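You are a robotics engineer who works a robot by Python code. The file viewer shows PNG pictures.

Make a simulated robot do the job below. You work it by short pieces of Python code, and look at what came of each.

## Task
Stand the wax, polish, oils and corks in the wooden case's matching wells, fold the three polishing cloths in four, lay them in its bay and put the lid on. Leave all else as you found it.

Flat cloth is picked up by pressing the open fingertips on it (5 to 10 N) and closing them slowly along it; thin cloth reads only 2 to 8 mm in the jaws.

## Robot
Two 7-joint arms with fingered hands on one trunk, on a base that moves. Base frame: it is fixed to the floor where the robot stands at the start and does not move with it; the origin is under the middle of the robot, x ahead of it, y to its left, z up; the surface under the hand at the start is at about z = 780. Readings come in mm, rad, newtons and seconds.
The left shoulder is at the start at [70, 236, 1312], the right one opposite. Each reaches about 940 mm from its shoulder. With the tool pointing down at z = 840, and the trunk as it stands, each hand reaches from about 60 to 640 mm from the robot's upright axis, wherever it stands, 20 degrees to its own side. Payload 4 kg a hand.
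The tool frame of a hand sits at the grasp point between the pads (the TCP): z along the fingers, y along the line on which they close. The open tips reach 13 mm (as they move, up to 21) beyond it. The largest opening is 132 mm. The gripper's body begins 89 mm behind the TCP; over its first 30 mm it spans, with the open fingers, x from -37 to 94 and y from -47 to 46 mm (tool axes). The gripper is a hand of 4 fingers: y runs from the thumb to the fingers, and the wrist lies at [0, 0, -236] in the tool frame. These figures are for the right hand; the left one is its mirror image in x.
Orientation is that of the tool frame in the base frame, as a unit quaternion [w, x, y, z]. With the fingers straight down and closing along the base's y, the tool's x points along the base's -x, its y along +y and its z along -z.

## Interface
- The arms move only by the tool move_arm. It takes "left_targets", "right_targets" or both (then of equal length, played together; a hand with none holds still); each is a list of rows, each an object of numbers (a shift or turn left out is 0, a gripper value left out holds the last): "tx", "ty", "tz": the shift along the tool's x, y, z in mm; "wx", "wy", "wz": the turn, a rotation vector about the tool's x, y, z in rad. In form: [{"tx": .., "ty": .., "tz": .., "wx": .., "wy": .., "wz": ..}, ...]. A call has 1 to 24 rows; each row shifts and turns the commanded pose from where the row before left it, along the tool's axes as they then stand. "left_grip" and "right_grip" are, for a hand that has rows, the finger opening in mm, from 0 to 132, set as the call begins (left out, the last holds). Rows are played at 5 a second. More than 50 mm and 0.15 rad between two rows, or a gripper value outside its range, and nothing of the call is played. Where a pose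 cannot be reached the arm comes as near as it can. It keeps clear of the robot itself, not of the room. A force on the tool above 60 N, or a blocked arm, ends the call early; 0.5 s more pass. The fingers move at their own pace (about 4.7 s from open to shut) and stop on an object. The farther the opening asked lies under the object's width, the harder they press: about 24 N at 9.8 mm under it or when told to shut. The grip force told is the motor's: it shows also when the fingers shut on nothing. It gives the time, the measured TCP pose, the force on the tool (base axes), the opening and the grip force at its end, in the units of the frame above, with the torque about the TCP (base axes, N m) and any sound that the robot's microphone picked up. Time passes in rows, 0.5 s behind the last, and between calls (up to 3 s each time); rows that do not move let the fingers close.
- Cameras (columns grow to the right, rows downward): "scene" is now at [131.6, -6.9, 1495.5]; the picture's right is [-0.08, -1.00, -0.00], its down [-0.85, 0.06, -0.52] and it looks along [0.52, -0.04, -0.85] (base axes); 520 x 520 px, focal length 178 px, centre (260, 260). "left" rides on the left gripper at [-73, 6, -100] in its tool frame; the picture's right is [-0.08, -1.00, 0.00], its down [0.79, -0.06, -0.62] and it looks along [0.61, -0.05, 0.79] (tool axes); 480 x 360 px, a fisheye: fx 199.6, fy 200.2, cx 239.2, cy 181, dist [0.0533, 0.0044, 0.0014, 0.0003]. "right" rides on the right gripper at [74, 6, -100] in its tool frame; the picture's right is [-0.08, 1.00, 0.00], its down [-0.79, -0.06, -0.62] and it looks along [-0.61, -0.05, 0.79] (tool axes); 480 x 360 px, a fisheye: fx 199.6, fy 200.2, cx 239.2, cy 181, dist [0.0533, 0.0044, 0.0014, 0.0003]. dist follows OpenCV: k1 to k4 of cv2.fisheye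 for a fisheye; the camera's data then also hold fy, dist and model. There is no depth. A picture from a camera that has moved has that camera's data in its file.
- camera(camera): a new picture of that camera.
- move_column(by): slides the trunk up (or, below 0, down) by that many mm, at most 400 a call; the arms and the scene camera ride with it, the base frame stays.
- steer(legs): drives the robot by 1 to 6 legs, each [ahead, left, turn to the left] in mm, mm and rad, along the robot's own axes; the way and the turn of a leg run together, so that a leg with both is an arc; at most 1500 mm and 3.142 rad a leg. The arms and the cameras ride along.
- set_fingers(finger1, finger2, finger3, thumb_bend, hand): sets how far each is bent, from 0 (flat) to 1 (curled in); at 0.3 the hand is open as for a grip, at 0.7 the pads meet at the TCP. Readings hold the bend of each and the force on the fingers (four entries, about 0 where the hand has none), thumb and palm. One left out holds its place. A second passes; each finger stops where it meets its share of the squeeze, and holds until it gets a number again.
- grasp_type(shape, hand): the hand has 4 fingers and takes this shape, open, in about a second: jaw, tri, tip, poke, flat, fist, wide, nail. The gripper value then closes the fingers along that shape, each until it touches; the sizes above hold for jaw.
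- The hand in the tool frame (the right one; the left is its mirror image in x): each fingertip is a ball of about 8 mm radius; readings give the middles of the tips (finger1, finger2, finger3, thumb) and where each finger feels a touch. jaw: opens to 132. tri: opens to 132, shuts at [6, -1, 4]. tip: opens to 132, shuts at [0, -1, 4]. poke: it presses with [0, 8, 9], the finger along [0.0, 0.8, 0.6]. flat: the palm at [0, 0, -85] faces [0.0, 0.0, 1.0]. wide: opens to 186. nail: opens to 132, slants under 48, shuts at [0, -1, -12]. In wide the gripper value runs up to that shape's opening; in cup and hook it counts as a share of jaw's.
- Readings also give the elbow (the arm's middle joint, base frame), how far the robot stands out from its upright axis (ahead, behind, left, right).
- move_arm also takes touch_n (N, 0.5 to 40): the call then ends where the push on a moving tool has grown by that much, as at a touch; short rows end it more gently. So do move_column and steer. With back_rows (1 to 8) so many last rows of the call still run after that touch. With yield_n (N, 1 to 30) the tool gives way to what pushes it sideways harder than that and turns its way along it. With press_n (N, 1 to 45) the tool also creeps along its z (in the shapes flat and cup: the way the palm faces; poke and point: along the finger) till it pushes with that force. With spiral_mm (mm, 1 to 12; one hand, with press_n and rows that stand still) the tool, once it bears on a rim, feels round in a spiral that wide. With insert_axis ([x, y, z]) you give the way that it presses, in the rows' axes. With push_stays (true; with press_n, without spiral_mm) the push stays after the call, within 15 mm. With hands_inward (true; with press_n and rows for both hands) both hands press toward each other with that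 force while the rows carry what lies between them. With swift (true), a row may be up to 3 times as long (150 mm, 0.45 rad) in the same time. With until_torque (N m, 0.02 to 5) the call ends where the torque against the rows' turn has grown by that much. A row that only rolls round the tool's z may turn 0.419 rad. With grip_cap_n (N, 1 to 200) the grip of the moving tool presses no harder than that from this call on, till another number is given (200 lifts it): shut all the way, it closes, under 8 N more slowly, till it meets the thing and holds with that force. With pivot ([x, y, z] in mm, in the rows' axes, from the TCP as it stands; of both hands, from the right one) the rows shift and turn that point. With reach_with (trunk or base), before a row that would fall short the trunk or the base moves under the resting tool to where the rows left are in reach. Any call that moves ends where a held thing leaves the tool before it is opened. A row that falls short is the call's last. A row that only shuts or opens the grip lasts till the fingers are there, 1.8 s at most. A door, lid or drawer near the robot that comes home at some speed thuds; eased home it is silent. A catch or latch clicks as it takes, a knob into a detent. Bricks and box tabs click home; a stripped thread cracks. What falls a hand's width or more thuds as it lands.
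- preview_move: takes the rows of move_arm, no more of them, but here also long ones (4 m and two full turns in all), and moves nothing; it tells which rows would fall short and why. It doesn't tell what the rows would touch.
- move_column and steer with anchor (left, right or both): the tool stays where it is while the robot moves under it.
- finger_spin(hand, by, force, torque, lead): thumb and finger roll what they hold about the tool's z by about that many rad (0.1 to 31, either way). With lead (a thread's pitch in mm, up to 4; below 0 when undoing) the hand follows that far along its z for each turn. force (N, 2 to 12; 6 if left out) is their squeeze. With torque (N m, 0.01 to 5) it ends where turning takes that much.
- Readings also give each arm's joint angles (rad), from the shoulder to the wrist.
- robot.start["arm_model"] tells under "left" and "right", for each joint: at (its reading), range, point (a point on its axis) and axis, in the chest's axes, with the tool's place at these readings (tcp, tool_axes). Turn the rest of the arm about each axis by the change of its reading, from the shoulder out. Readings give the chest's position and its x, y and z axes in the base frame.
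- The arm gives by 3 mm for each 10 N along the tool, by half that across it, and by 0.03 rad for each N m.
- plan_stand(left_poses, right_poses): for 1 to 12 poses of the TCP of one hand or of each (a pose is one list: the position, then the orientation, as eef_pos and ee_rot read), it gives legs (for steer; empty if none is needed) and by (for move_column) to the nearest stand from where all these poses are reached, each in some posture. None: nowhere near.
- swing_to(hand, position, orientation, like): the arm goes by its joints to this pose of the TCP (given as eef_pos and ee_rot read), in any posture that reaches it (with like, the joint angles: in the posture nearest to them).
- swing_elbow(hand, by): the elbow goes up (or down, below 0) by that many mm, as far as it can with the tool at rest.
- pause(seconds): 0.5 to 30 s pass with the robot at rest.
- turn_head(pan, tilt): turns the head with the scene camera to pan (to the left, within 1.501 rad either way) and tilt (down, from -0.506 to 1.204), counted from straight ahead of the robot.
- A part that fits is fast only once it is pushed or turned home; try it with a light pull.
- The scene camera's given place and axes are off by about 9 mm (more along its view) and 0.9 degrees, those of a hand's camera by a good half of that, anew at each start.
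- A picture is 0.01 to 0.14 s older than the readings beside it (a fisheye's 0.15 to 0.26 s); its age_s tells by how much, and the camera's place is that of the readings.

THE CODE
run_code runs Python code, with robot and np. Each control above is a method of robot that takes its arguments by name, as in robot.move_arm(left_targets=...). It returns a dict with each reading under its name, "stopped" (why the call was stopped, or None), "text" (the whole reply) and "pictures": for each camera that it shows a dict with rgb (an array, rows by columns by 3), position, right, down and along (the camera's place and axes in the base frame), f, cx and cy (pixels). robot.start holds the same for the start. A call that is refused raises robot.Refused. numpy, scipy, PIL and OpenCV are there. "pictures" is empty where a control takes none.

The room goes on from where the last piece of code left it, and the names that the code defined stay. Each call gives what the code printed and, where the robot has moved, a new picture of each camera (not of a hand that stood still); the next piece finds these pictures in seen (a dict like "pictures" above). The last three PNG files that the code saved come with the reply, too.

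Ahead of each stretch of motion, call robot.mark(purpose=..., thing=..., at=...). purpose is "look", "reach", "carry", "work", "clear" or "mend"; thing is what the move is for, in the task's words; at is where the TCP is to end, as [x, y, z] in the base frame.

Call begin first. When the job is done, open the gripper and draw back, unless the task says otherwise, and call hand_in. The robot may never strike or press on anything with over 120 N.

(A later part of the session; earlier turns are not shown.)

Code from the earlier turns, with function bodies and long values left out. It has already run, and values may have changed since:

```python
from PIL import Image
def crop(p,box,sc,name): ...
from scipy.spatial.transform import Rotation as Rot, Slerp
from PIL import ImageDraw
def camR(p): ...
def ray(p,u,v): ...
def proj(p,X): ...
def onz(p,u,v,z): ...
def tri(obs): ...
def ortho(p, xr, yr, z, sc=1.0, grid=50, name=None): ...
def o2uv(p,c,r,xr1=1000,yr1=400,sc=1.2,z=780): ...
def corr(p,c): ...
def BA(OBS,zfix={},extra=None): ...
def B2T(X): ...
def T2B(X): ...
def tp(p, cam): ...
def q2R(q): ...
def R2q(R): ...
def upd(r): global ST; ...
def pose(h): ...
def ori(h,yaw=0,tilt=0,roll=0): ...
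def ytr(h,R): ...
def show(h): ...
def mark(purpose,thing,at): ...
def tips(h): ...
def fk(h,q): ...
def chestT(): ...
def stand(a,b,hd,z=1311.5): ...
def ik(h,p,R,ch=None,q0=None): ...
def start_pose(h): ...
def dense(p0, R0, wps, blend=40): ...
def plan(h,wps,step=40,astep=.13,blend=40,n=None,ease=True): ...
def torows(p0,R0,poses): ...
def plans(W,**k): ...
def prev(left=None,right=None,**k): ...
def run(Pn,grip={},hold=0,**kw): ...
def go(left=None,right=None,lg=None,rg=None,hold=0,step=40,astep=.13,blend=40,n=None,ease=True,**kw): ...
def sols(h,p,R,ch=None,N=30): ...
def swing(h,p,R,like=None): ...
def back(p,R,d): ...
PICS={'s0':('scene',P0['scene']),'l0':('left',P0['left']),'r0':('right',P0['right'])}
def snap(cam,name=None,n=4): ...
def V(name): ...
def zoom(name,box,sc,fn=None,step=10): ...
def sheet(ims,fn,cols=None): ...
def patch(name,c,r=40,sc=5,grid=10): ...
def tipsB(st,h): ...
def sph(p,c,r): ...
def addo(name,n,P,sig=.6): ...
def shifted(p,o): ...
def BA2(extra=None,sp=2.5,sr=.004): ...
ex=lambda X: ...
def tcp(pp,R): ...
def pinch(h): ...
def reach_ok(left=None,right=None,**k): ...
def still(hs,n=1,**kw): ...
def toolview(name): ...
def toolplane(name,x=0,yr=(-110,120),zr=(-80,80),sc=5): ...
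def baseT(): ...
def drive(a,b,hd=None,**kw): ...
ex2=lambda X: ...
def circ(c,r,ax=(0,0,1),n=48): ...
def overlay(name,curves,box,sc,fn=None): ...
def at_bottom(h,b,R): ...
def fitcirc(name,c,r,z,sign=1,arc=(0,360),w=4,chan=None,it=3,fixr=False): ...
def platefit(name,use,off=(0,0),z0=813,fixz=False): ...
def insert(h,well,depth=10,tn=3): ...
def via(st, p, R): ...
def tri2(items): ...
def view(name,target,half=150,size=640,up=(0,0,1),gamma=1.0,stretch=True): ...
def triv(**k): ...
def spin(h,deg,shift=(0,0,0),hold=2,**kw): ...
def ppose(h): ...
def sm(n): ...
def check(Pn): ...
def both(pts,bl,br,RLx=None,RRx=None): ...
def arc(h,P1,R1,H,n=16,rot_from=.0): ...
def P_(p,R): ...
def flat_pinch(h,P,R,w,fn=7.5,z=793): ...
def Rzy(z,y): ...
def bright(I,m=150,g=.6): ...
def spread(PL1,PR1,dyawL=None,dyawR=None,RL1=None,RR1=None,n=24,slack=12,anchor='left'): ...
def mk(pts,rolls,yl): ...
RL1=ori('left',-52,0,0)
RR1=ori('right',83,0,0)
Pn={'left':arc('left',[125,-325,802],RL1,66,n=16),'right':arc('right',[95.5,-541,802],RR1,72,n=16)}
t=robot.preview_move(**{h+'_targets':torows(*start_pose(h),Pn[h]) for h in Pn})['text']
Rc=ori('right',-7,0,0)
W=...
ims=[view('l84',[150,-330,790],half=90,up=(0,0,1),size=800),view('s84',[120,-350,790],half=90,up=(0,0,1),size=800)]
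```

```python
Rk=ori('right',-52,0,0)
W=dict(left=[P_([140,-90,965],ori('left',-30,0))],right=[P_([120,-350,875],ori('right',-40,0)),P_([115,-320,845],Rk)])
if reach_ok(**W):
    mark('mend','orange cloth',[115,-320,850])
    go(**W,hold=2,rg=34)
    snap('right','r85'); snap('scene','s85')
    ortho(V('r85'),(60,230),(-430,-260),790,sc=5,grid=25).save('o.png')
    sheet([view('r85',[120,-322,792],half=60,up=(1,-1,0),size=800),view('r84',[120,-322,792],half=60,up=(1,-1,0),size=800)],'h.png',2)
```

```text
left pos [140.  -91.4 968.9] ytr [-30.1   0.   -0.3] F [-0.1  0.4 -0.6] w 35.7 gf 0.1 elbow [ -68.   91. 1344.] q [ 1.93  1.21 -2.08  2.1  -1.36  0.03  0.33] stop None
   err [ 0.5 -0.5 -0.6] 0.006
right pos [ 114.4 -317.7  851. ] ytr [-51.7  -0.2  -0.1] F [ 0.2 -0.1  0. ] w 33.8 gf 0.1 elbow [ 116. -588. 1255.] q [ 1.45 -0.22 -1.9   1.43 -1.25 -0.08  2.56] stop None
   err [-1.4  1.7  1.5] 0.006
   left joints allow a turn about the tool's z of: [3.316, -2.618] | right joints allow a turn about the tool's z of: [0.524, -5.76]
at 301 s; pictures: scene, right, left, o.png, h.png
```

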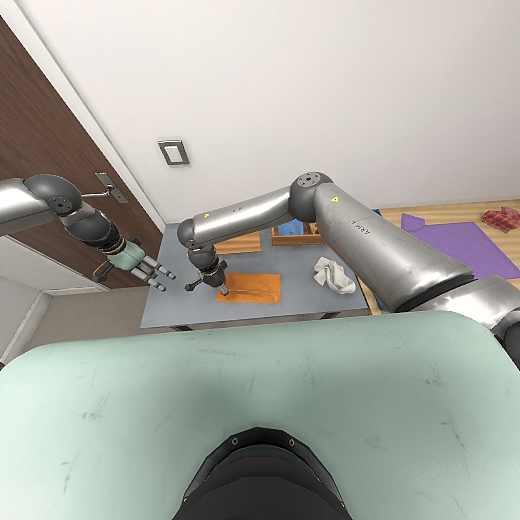

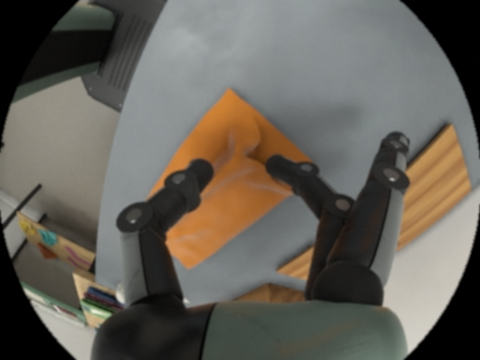

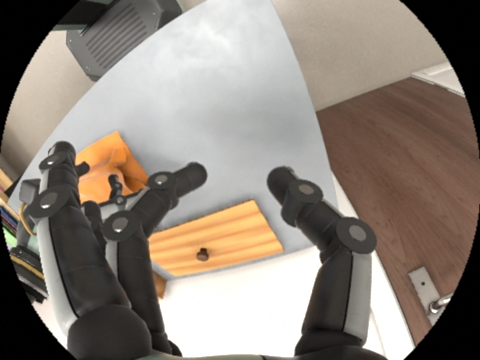

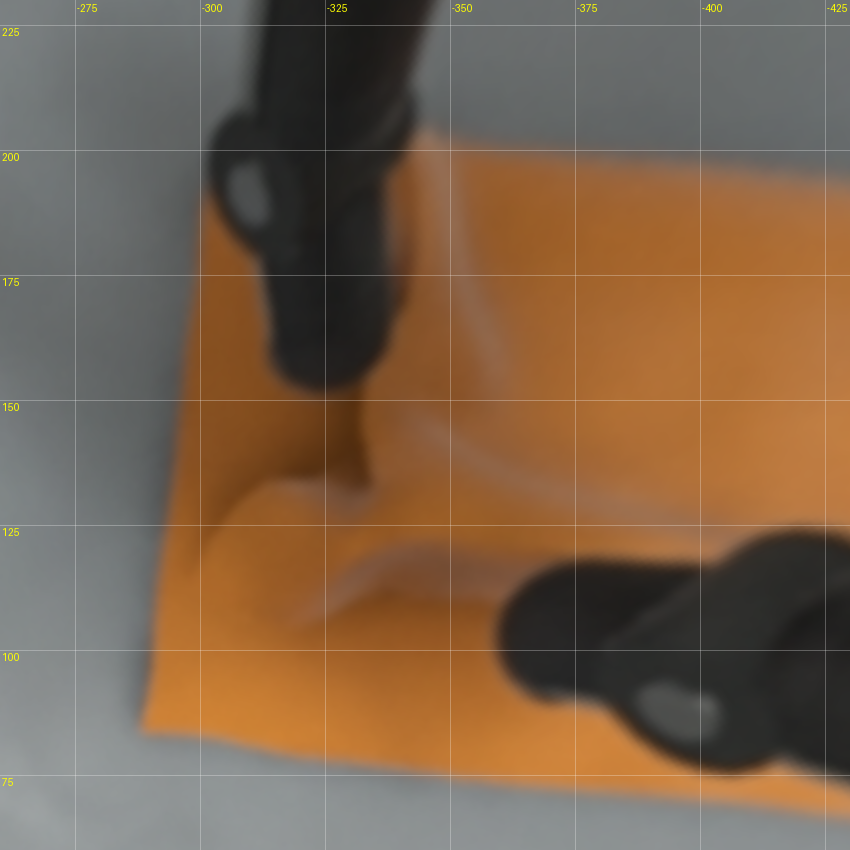

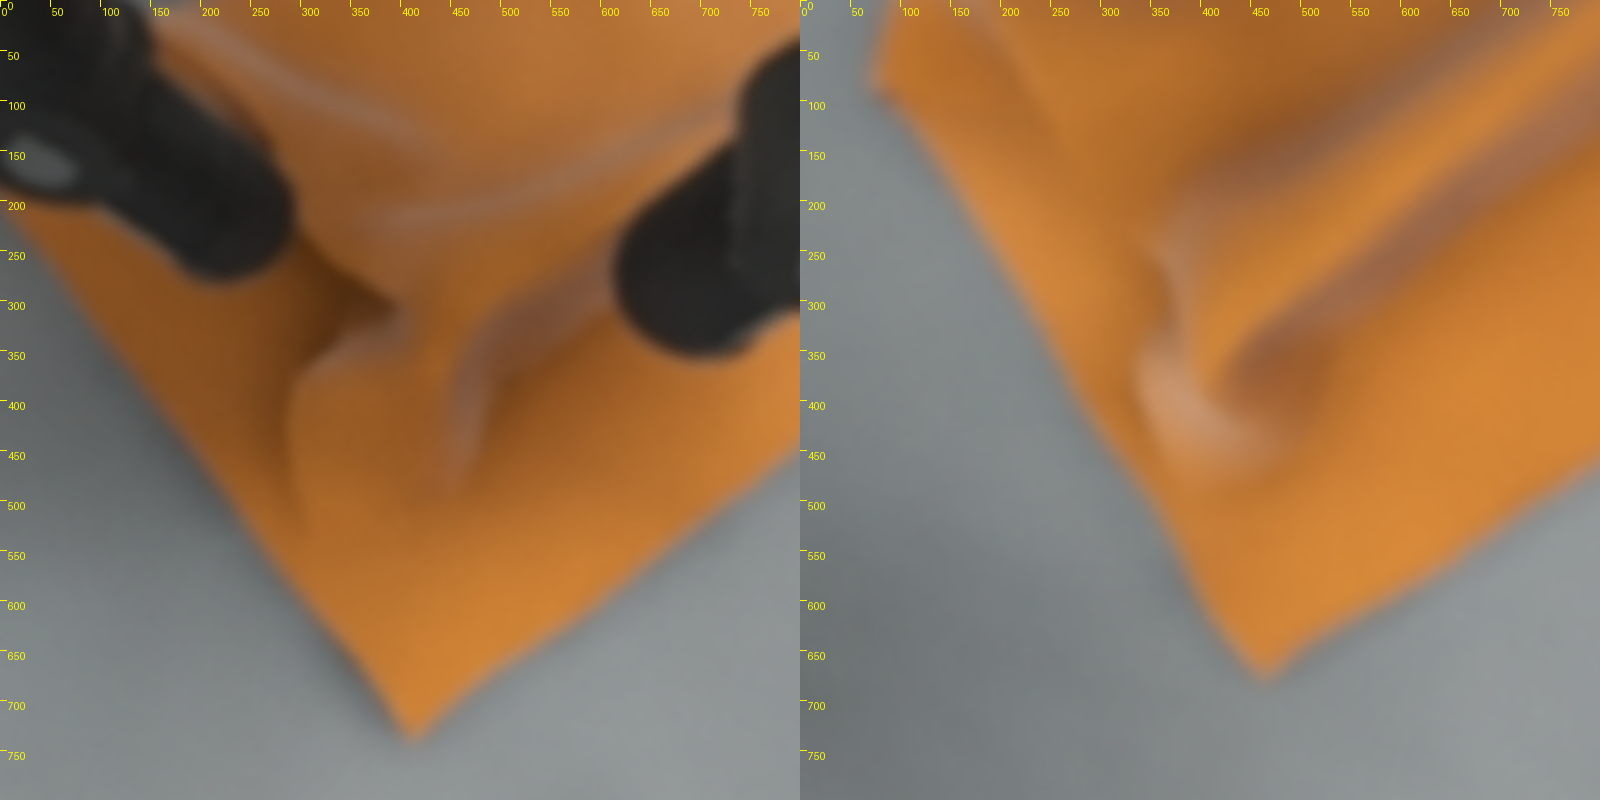

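```python
snap('left','l85',6); snap('right','r85',8)
def enh(I,lo=2,hi=98):
    A=np.asarray(I).astype(float); m=(A[...,0]>A[...,2]*1.25)
    out=np.zeros_like(A)
    for c in range(3):
        l,h_=np.percentile(A[...,c][m],[lo,hi]); out[...,c]=np.clip((A[...,c]-l)/(h_-l),0,1)*255
    return Image.fromarray(out.astype(np.uint8))
ims=[enh(view(n,[125,-325,792],half=65,up=u,size=640)) for n,u in (('r85',(1,-1,0)),('l85',(0,0,1)),('r84',(1,-1,0)),('l84',(0,0,1)),('s85',(0,0,1)),('s84',(0,0,1)))]
sheet(ims,'h.png',3)
```

```text
at 301 s; pictures: h.png
```

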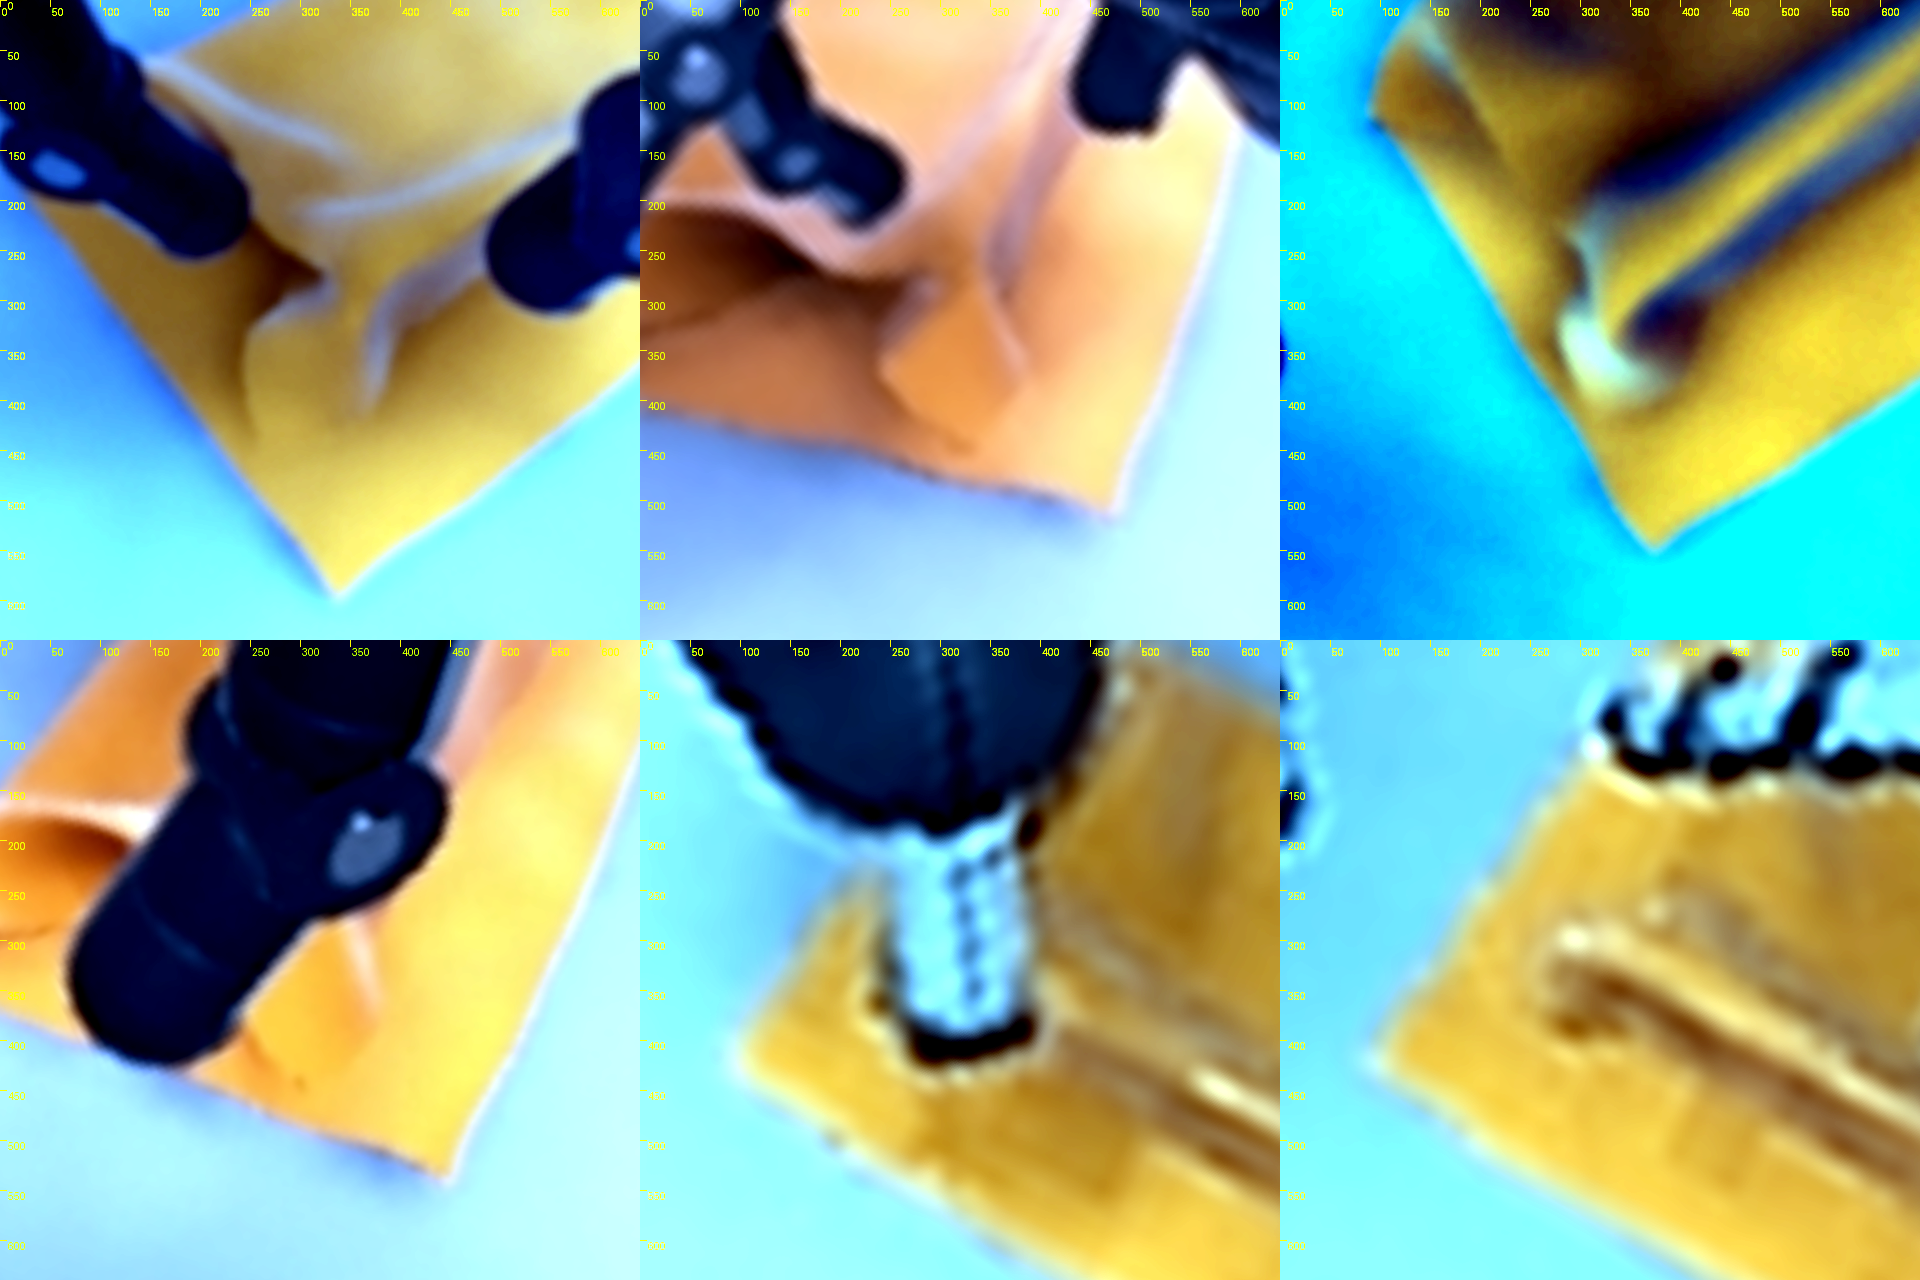

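```python
print(triv(r85=(345,300),l85=(320,285),r84=(325,290)))
print(triv(r85=(262,445),l85=(335,455)))
print(triv(r85=(250,335),l85=(240,360),r84=(280,335)))
print(triv(r85=(368,410),l85=(385,375)))
print(triv(r85=(337,597),l85=(472,515),r84=(373,550)))
print(ppose('right')[0],tips('right'))
```

```text
(array([ 125.941, -331.589,  794.79 ]), [array([-4.4, -8.9]), array([1.3, 2.4]), array([5.1, 5.8])])
(array([ 117.437, -301.858,  777.894]), [array([-0.7, -1.1]), array([1.2, 0.6])])
(array([ 134.601, -313.361,  788.112]), [array([-4.4, -2.5]), array([22.5,  7.8]), array([-11.4, -13.9])])
(array([ 109.137, -323.007,  779.771]), [array([-5.6, -7.9]), array([9. , 3.7])])
(array([  86.554, -291.747,  777.142]), [array([-3.6, -6.6]), array([11.9,  3.9]), array([-3.5, -3.4])])
[ 115. -320.  845.] [[ 178.463 -238.089  860.674]
 [ 134.014 -302.227  845.971]
 [ 205.996 -274.949  858.599]
 [  93.494 -334.819  847.229]]
at 301 s; pictures: none, as the robot has not moved
```

```python
Rs0=ori('right',40,0,0); Rs1=ori('right',47.5,0,0)
W=dict(right=[P_([138,-334,835],ori('right',20,0)),P_([141.5,-338,815],Rs0),P_([141.5,-338,795],Rs0)])
if reach_ok(**W):
    mark('mend','orange cloth',[128.5,-331.5,794])
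    go(**W,rg=54)
    print(tips('right')[[1,3]])
    r=still(['right'],4,press_n=5); print(tips('right')[[1,3]]); print(r.get('right_finger_forces'),[k for k in r if k.startswith('right')])
```

```text
right pos [ 139.4 -335.3  801.3] ytr [39.8 -0.2  0.4] F [ 0.2 -0.2  0.1] w 52.7 gf 0.0 elbow [ 115. -584. 1255.] q [ 1.46 -0.24 -2.1   1.34 -1.06  0.01  0.92] stop None
   err [-1.4  2.   1.8] 0.008
   right joints allow a turn about the tool's z of: [2.269, -4.189]
[[ 117.022 -309.505  796.621]
 [ 161.803 -362.139  796.875]]
right pos [ 139.8 -335.3  794.8] ytr [39.8 -0.1  0.2] F [ 0.1 -0.3  1.8] w 52.8 gf 0.0 elbow [ 113. -582. 1250.] q [ 1.45 -0.25 -2.11  1.32 -1.05  0.01  0.91] stop None
   err [-1.   1.9 -4.7] 0.006
   right joints allow a turn about the tool's z of: [2.443, -4.189]
[[ 117.444 -309.545  790.028]
 [ 162.225 -362.178  790.471]]
None ['right_eef_pos', 'right_ee_rot', 'right_contact_force', 'right_mean force', 'right_wrist_torque', 'right_gripper_width', 'right_finger_force', 'right_shape', 'right_bend', 'right_finger forces', 'right_fingertips', 'right_joint angles', 'right_elbow', "right joints allow a turn about the tool's z of"]
at 306 s; pictures: scene, right
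```

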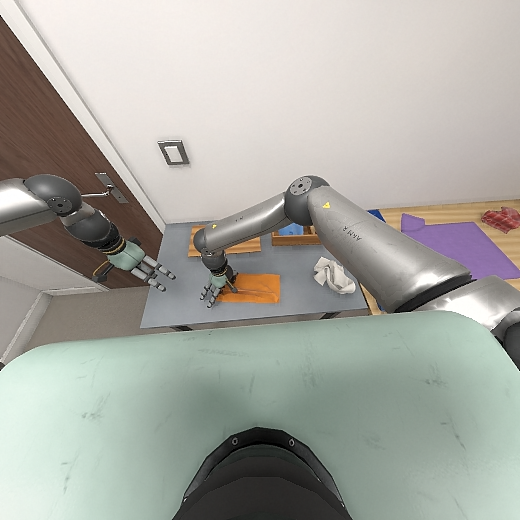

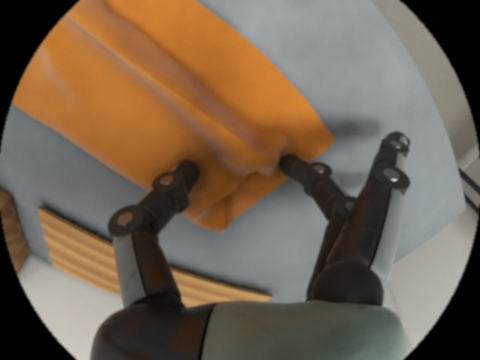

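```python
print(r['right_finger forces'])
still(['right'],2,press_n=5)
p0,R0=ppose('right')
sl=Slerp([0,1],Rot.concatenate([Rs0,Rs1]))
path=[P_(p0+np.array([-12.5,5,0])*s,sl(s)) for s in (.2,.45,.7,.9,1,1)]
r=run({'right':path},grip={'right':78},press_n=5); print(tips('right')[[1,3]],r['right_finger forces'])
```

```text
[0.0, 0.0, 0.0, 0.0, 0.0, 0.1]
right pos [ 139.6 -335.2  794.4] ytr [39.7 -0.1  0.2] F [ 0.  -0.2  4.1] w 53.4 gf 0.0 elbow [ 113. -582. 1250.] q [ 1.45 -0.25 -2.11  1.32 -1.05  0.01  0.91] stop None
   err [-0.2  0.1 -0.4] 0.003
   right joints allow a turn about the tool's z of: [2.443, -4.189]
right pos [ 127.4 -329.8  793.1] ytr [47.8  0.2  0. ] F [ 0.1 -0.1  4.1] w 47.1 gf 2.4 elbow [ 111. -576. 1253.] q [ 1.46 -0.27 -2.13  1.35 -1.03  0.    0.82] stop None
   err [ 0.4  0.5 -1.3] 0.006
   right joints allow a turn about the tool's z of: [2.443, -4.014]
[[ 106.38  -310.282  789.317]
 [ 151.745 -351.51   790.182]] [0.1, 0.1, 0.0, 0.0, 0.0, 0.0]
at 308 s; pictures: scene, right
```

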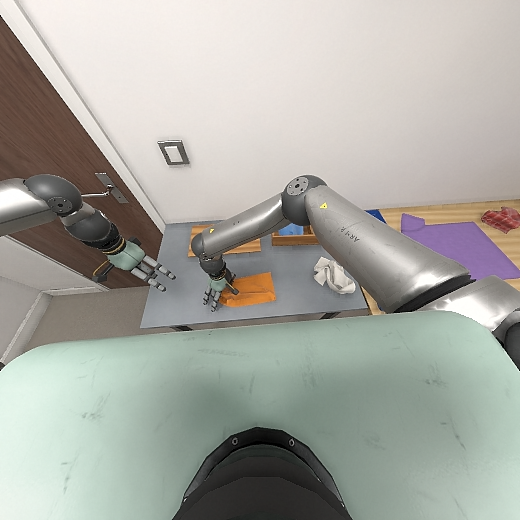

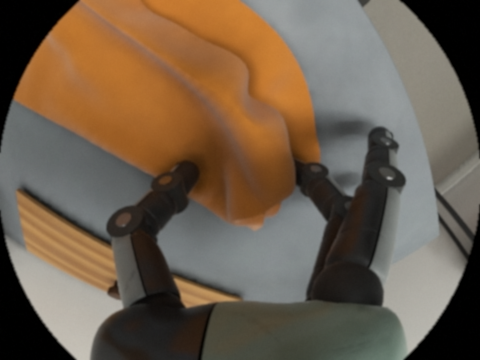

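```python
print(r['text'])
snap('right','r86',6); snap('left','l86'); snap('scene','s86')
sheet([ortho(V(n),(-20,300),(-620,-240),785,sc=1.7,grid=50) for n in ('s86','l86','r86')],'o.png',3)
sheet([view('r86',[125,-330,792],half=100,up=(1,1,0),size=800),view('l86',[125,-330,792],half=120,size=800)],'h.png',2)
```

```text
time_s: 308.0
left_eef_pos: [494.9, 172.0, 968.6]
left_ee_rot: [0.003, 0.995, -0.101, -0.001]
left_contact_force: [-0.3, -0.3, -1.2]
left_wrist_torque: [0.04, -0.07, -0.01]
left_gripper_width: 35.7
left_finger_force: 0.1
left_shape: tip
left_bend: [0.02, 0.59, 0.02, 0.59]
left_finger forces: [0.0, 0.1, 0.1, 0.0, 0.1, 0.0]
left_fingertips: [[-23.0, 101.9, -12.3], [0.5, 25.9, 5.4], [23.0, 101.5, -11.8], [-0.4, -27.5, 3.6]]
left_joint angles: [1.934, 1.206, -2.084, 2.094, -1.358, 0.026, 0.33]
left_elbow: [239.1, 279.0, 1344.0]
right_eef_pos: [558.5, -58.3, 793.1]
right_ee_rot: [0.001, -0.547, 0.837, 0.001]
right_contact_force: [0.1, -0.1, 4.1]
right_wrist_torque: [0.04, 0.08, 0.0]
right_gripper_width: 47.1
right_finger_force: 2.4
right_shape: tip
right_bend: [0.15, 0.58, 0.14, 0.55]
right_finger forces: [0.1, 0.1, 0.0, 0.0, 0.0, 0.0]
right_fingertips: [[23.0, 90.3, -1.8], [-0.3, 28.7, 3.8], [-22.8, 90.2, -2.1], [-0.2, -32.6, 2.9]]
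right_joint angles: [1.459, -0.271, -2.128, 1.349, -1.03, 0.0, 0.819]
right_elbow: [620.9, -297.0, 1253.3]
right joints allow a turn about the tool's z of: [2.443, -4.014]
trunk travel left (down, up): [-786.0, 154.0]
robot x, y, heading: [211.9, -307.5, 0.321]
stands out: [480.0, 290.0, 630.0, 300.0]
chest position: [213.9, -307.5, 1305.0]
chest axes: [[0.9478, 0.3188, -0.0031], [-0.3188, 0.9478, -0.0021], [0.0023, 0.003, 1.0]]
head pan, tilt: [-0.075, 1.014]
at 308 s; pictures: o.png, h.png
```

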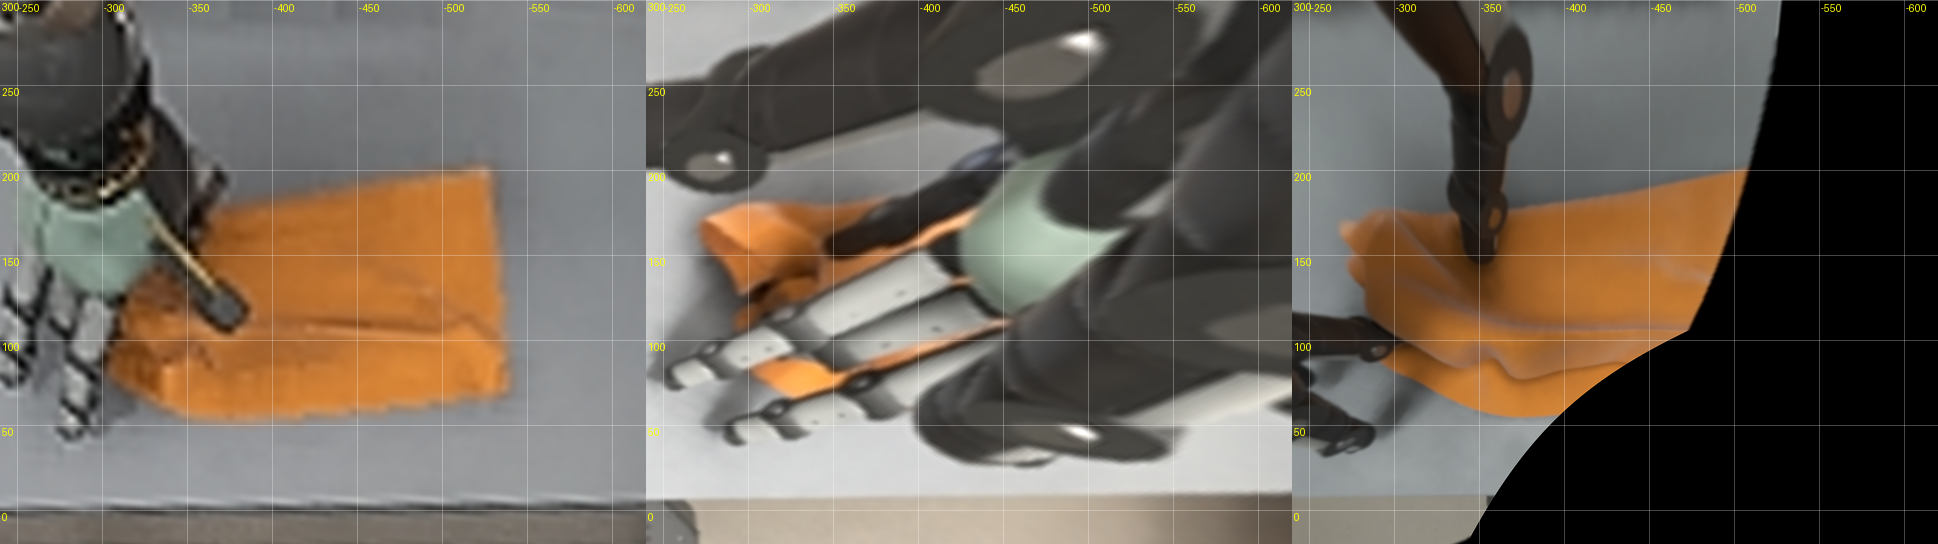

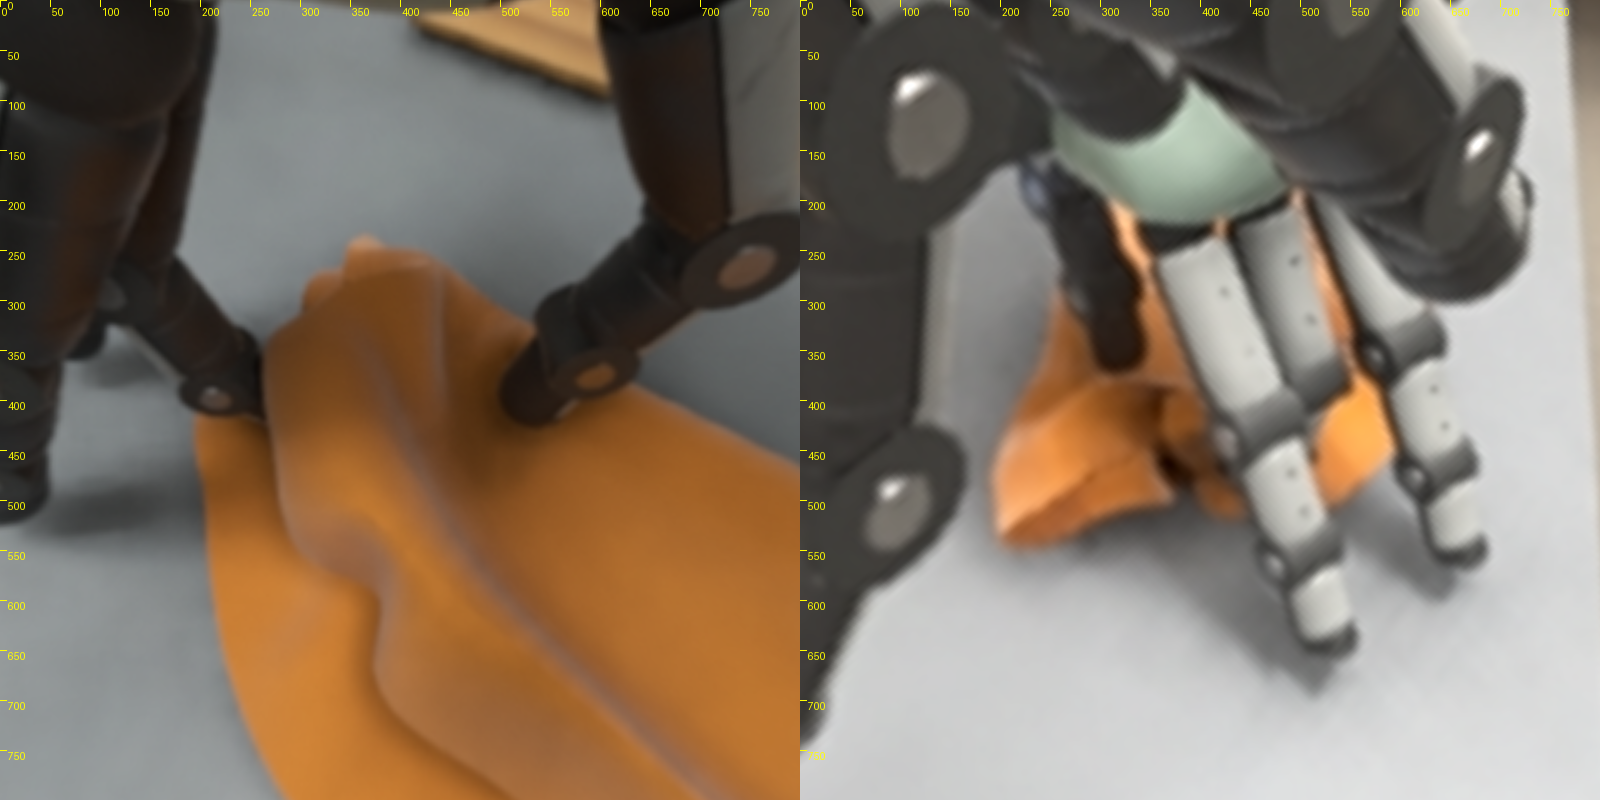

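```python
p0,R0=ppose('right')
mark('mend','orange cloth',[125,-420,890])
go(right=[P_(p0+[0,0,30],R0),P_([127,-350,865],ori('right',35,0)),P_([128,-420,885],ori('right',5,0))],rg=50,hold=2)
snap('right','r87',6); snap('left','l87'); snap('scene','s87')
sheet([ortho(V(n),(0,260),(-580,-220),785,sc=1.8,grid=50) for n in ('s87','l87','r87')],'o.png',3)
sheet([view('r87',[125,-340,792],half=110,up=(1,0,0),size=800),view('l87',[125,-330,792],half=110,size=800)],'h.png',2)
```

```text
right pos [ 127.1 -419.5  888.6] ytr [4.9 0.2 0.1] F [ 0.3 -0.  -0.3] w 50.2 gf 0.0 elbow [ 137. -688. 1296.] q [ 1.58  0.07 -1.9   1.78 -1.24 -0.07  1.62] stop None
   err [-0.9 -0.5 -0.9] 0.005
   right joints allow a turn about the tool's z of: [1.396, -4.887]
at 310 s; pictures: scene, right, o.png, h.png
```

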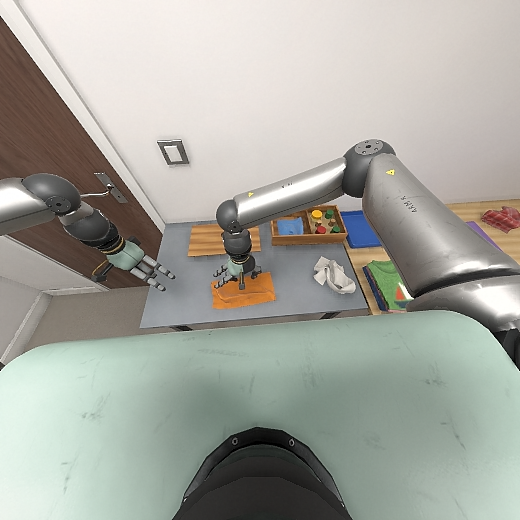

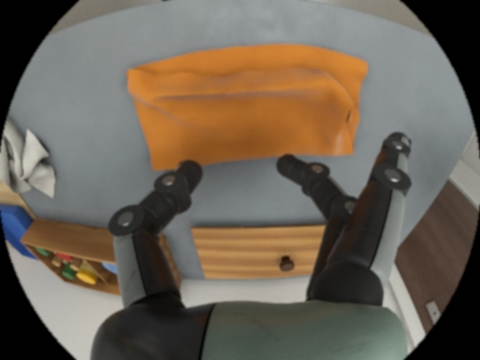

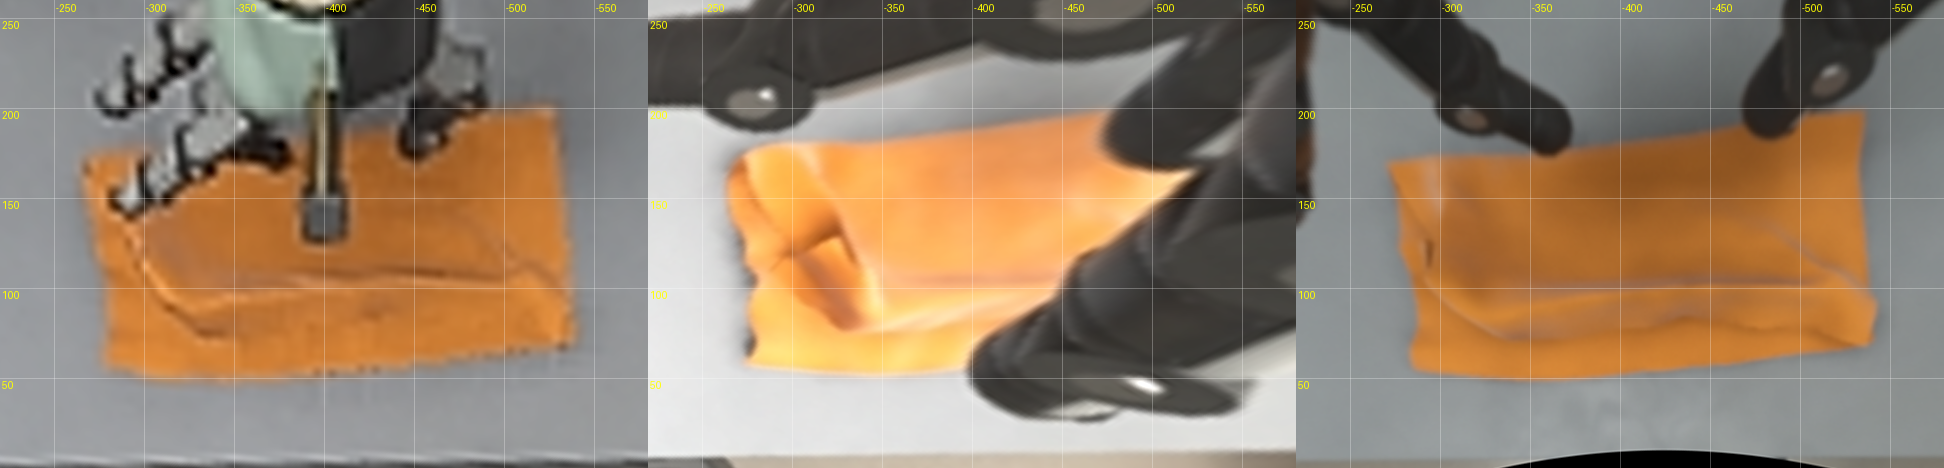

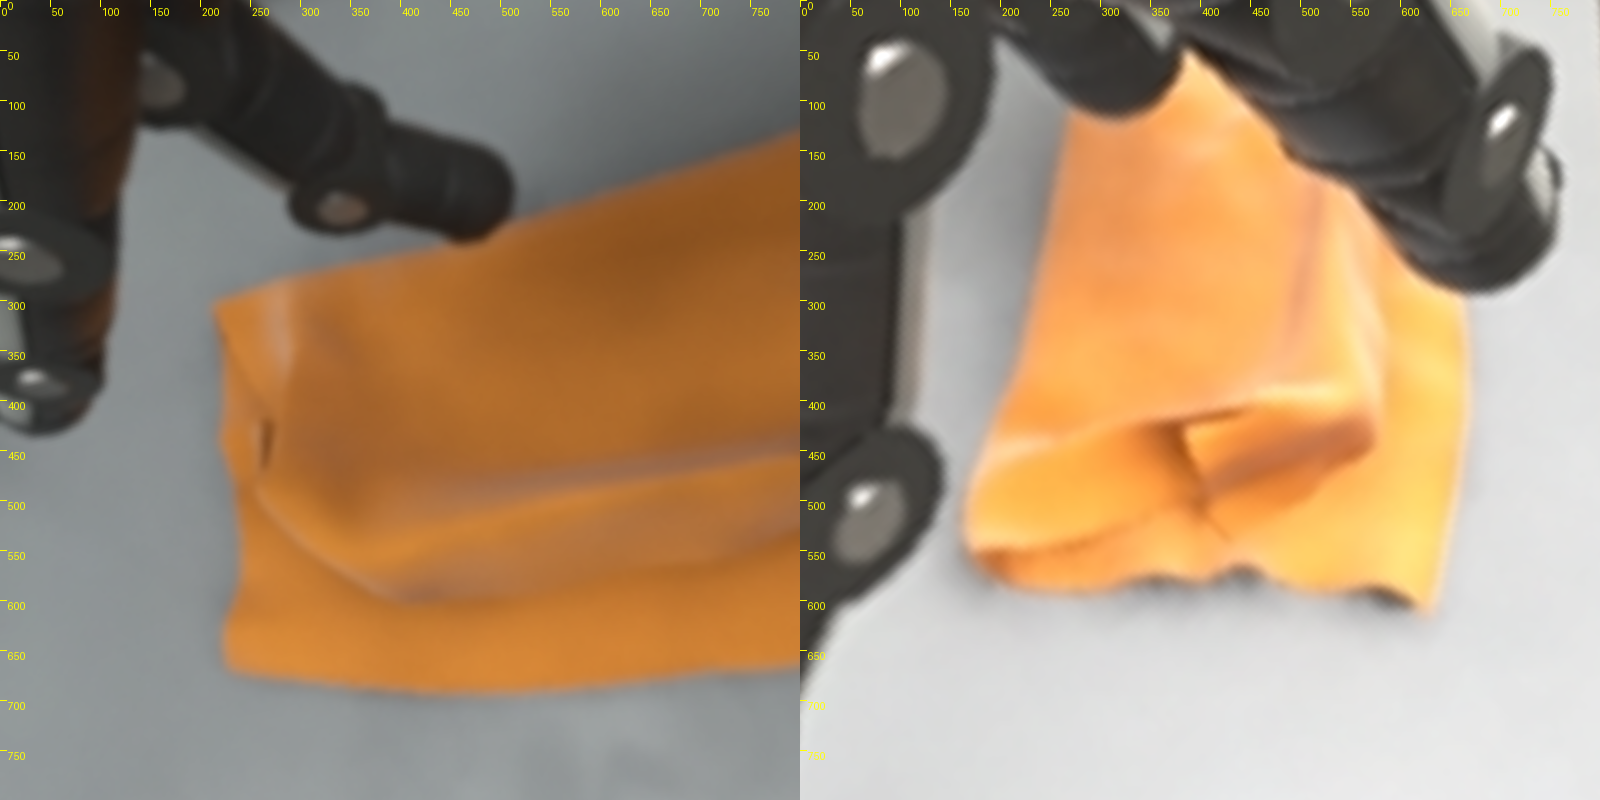

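```python
Rc=ori('right',5.5,0,0)
mark('reach','orange cloth',[124,-406,795])
go(right=[P_([124,-407,830],Rc),P_([124,-407,794],Rc)],rg=40)
still(['right'],5,press_n=8); print(tips('right')[[1,3]])
r=still(['right'],7,grip={'right':0},press_n=8,grip_cap_n=15); print(r['right_fingertips'])
snap('right','r88')
```

```text
right pos [ 123.  -406.7  797.2] ytr [ 5.5  0.1 -0. ] F [ 0.3 -0.1  0. ] w 39.7 gf 0.0 elbow [ 127. -659. 1241.] q [ 1.4  -0.02 -2.04  1.57 -1.11 -0.17  1.5 ] stop None
   err [-0.9 -0.6 -1.3] 0.002
   right joints allow a turn about the tool's z of: [1.571, -4.887]
right pos [ 123.3 -406.7  794. ] ytr [ 5.4  0.2 -0.4] F [-0.2 -0.7  7.3] w 40.4 gf 0.0 elbow [ 127. -657. 1239.] q [ 1.4  -0.03 -2.04  1.56 -1.11 -0.17  1.49] stop None
   err [-0.6 -0.7 -4.5] 0.007
   right joints allow a turn about the tool's z of: [1.745, -4.712]
[[ 120.552 -378.51   789.41 ]
 [ 126.229 -436.432  789.8  ]]
right pos [ 124.2 -406.4  793.8] ytr [ 5.4  0.2 -0.2] F [ 1.3 -1.   9.2] w 6.9 gf 14.7 elbow [ 127. -658. 1238.] q [ 1.4  -0.02 -2.04  1.56 -1.1  -0.18  1.49] stop None
   err [ 0.9  0.3 -0.2] 0.004
   right joints allow a turn about the tool's z of: [1.745, -4.712]
[[23.3, 77.3, 3.4], [-0.2, 7.5, 3.1], [-23.2, 79.7, 2.6], [-0.4, -11.4, 2.0]]
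at 317 s; pictures: scene, right
```

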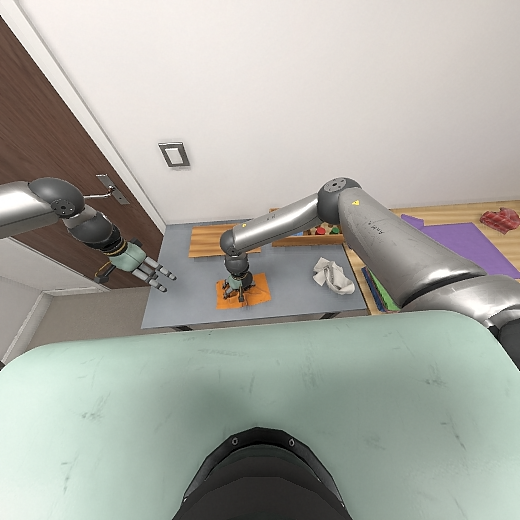

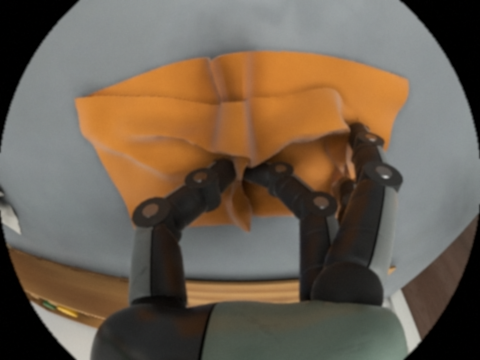

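```python
mark('carry','orange cloth',[160,-410,960])
go(right=[P_([124,-407,830],Rc),P_([128,-407,900],Rc),P_([160,-412,960],ori('right',3,0))],hold=3,step=32)
snap('right','r89',6); snap('left','l89',6); snap('scene','s89',6)
sheet([view('r89',[160,-412,890],half=130,up=(1,0,0)),view('l89',[160,-412,890],half=130),view('s89',[160,-412,890],half=130)],'h.png',3)
```

```text
right pos [ 160.  -411.6  960.8] ytr [ 3.2 -0.1  0. ] F [ 0.  -0.2 -0.4] w 6.4 gf 15.2 elbow [ 131. -680. 1372.] q [ 1.78  0.04 -1.92  1.74 -1.2   0.14  1.63] stop None
   err [ 0.  -0.6 -3.7] 0.004
   right joints allow a turn about the tool's z of: [1.396, -4.712]
at 321 s; pictures: scene, right, h.png
```

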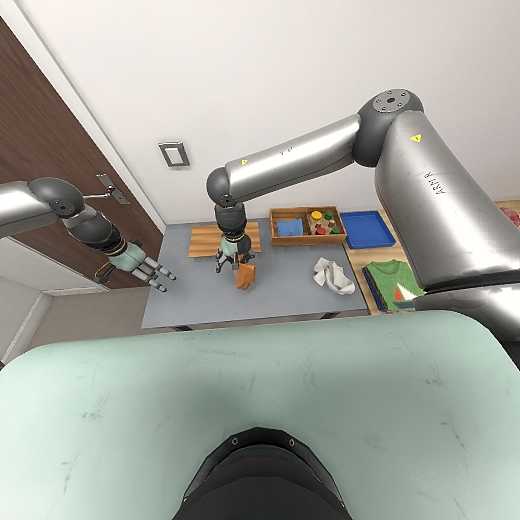

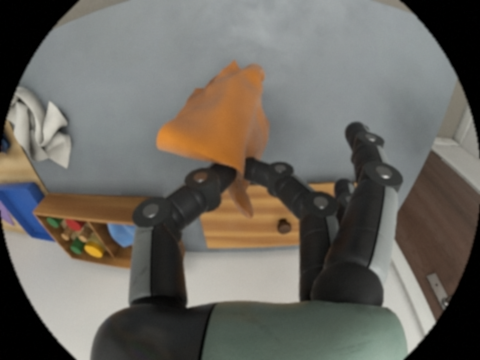

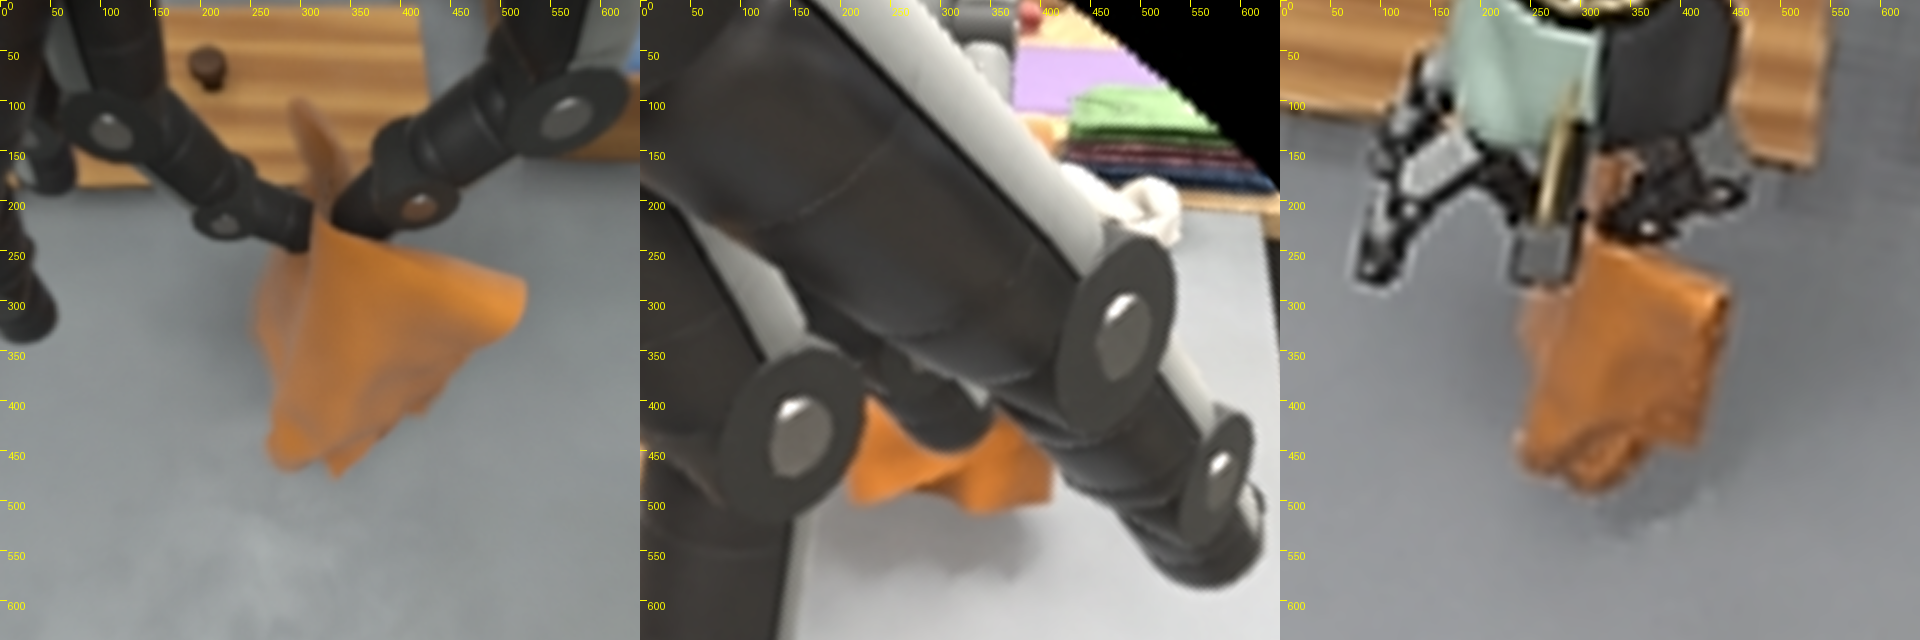

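```python
print([k for k in PICS])
```

```text
['s0', 'l0', 'r0', 'l1', 'r1', 's1', 'l2', 'r2', 'l3', 'r3', 'l4', 'r4', 'r5', 'l5', 'r6', 'l6', 's6', 'r7', 'l7', 's7', 'r8', 'l9', 'l10', 'r10', 'l11', 'r11', 'l12', 'l13', 'l14', 'r14', 's14', 'l15', 'r15', 'r16', 'l17', 'l18', 's18', 'r18', 'l19', 'r19', 's19', 'l20', 'r20', 's20', 'l21', 'r21', 'l22', 'l23', 'l24', 'l25', 'r26', 'l26', 's26', 'r27', 'l27', 's27', 'r28', 'l28', 's28', 'r29', 'l29', 's29', 'r30', 'l30', 'r31', 'l31', 'r32', 'l32', 's32', 'r33', 'l33', 's33', 'r34', 'l34', 's34', 'r35', 'l35', 's35', 'r36', 'r37', 'l37', 'r38', 'l38', 's38', 'r39', 'l39', 's39', 'r40', 'l40', 's40', 'r41', 's41', 'r42', 's42', 'l42', 'r43', 's43', 'l43', 'r44', 's44', 'r45', 's45', 'l45', 'l46', 's46', 'l47', 'l48', 'l49', 'r50', 'l50', 's50', 'r51', 'l51', 's51', 'r52', 'l52', 's52', 'r53', 'l53', 's53', 'r54', 'l54', 'r55', 'l55', 'r56', 'l56', 's56', 'r57', 'l57', 's57', 's80', 'l80', 'r80', 's81', 'l81', 'r81', 's82', 'l82', 'r82', 's83', 'l83', 'r83', 's84', 'l84', 'r84', 'r85', 's85', 'l85', 'r86', 'l86', 's86', 'r87', 'l87', 's87', 'r88', 'r89', 'l89', 's89']
at 321 s; pictures: none, as the robot has not moved
```

```python
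ims=[]
for k in ['r35','r36','r37','r38','r39','r40','r41','r42','r43','r44','r45','l37']:
    I=Image.fromarray(PICS[k][1]['rgb']); ImageDraw.Draw(I).text((5,5),k,fill='red'); ims.append(I)
sheet(ims,'o.png',4)
print(triv(r89=(520,295),s89=(445,290)))
print(triv(r89=(280,465),s89=(250,465)))
print(triv(r89=(420,412),s89=(418,445)))
print(triv(r89=(338,477),s89=(315,490)))
```

```text
(array([ 137.504, -460.356,  964.068]), [array([ 1.5, -8.6]), array([-1.5,  5.7])])
(array([ 106.555, -393.105,  857.443]), [array([-4.9,  0.5]), array([5.1, 0.4])])
(array([ 131.164, -458.549,  846.147]), [array([-1.4,  1.4]), array([ 1.7, -1.4])])
(array([ 102.126, -419.323,  851.46 ]), [array([-1.7,  0.6]), array([ 1.9, -0.3])])
at 321 s; pictures: o.png
```

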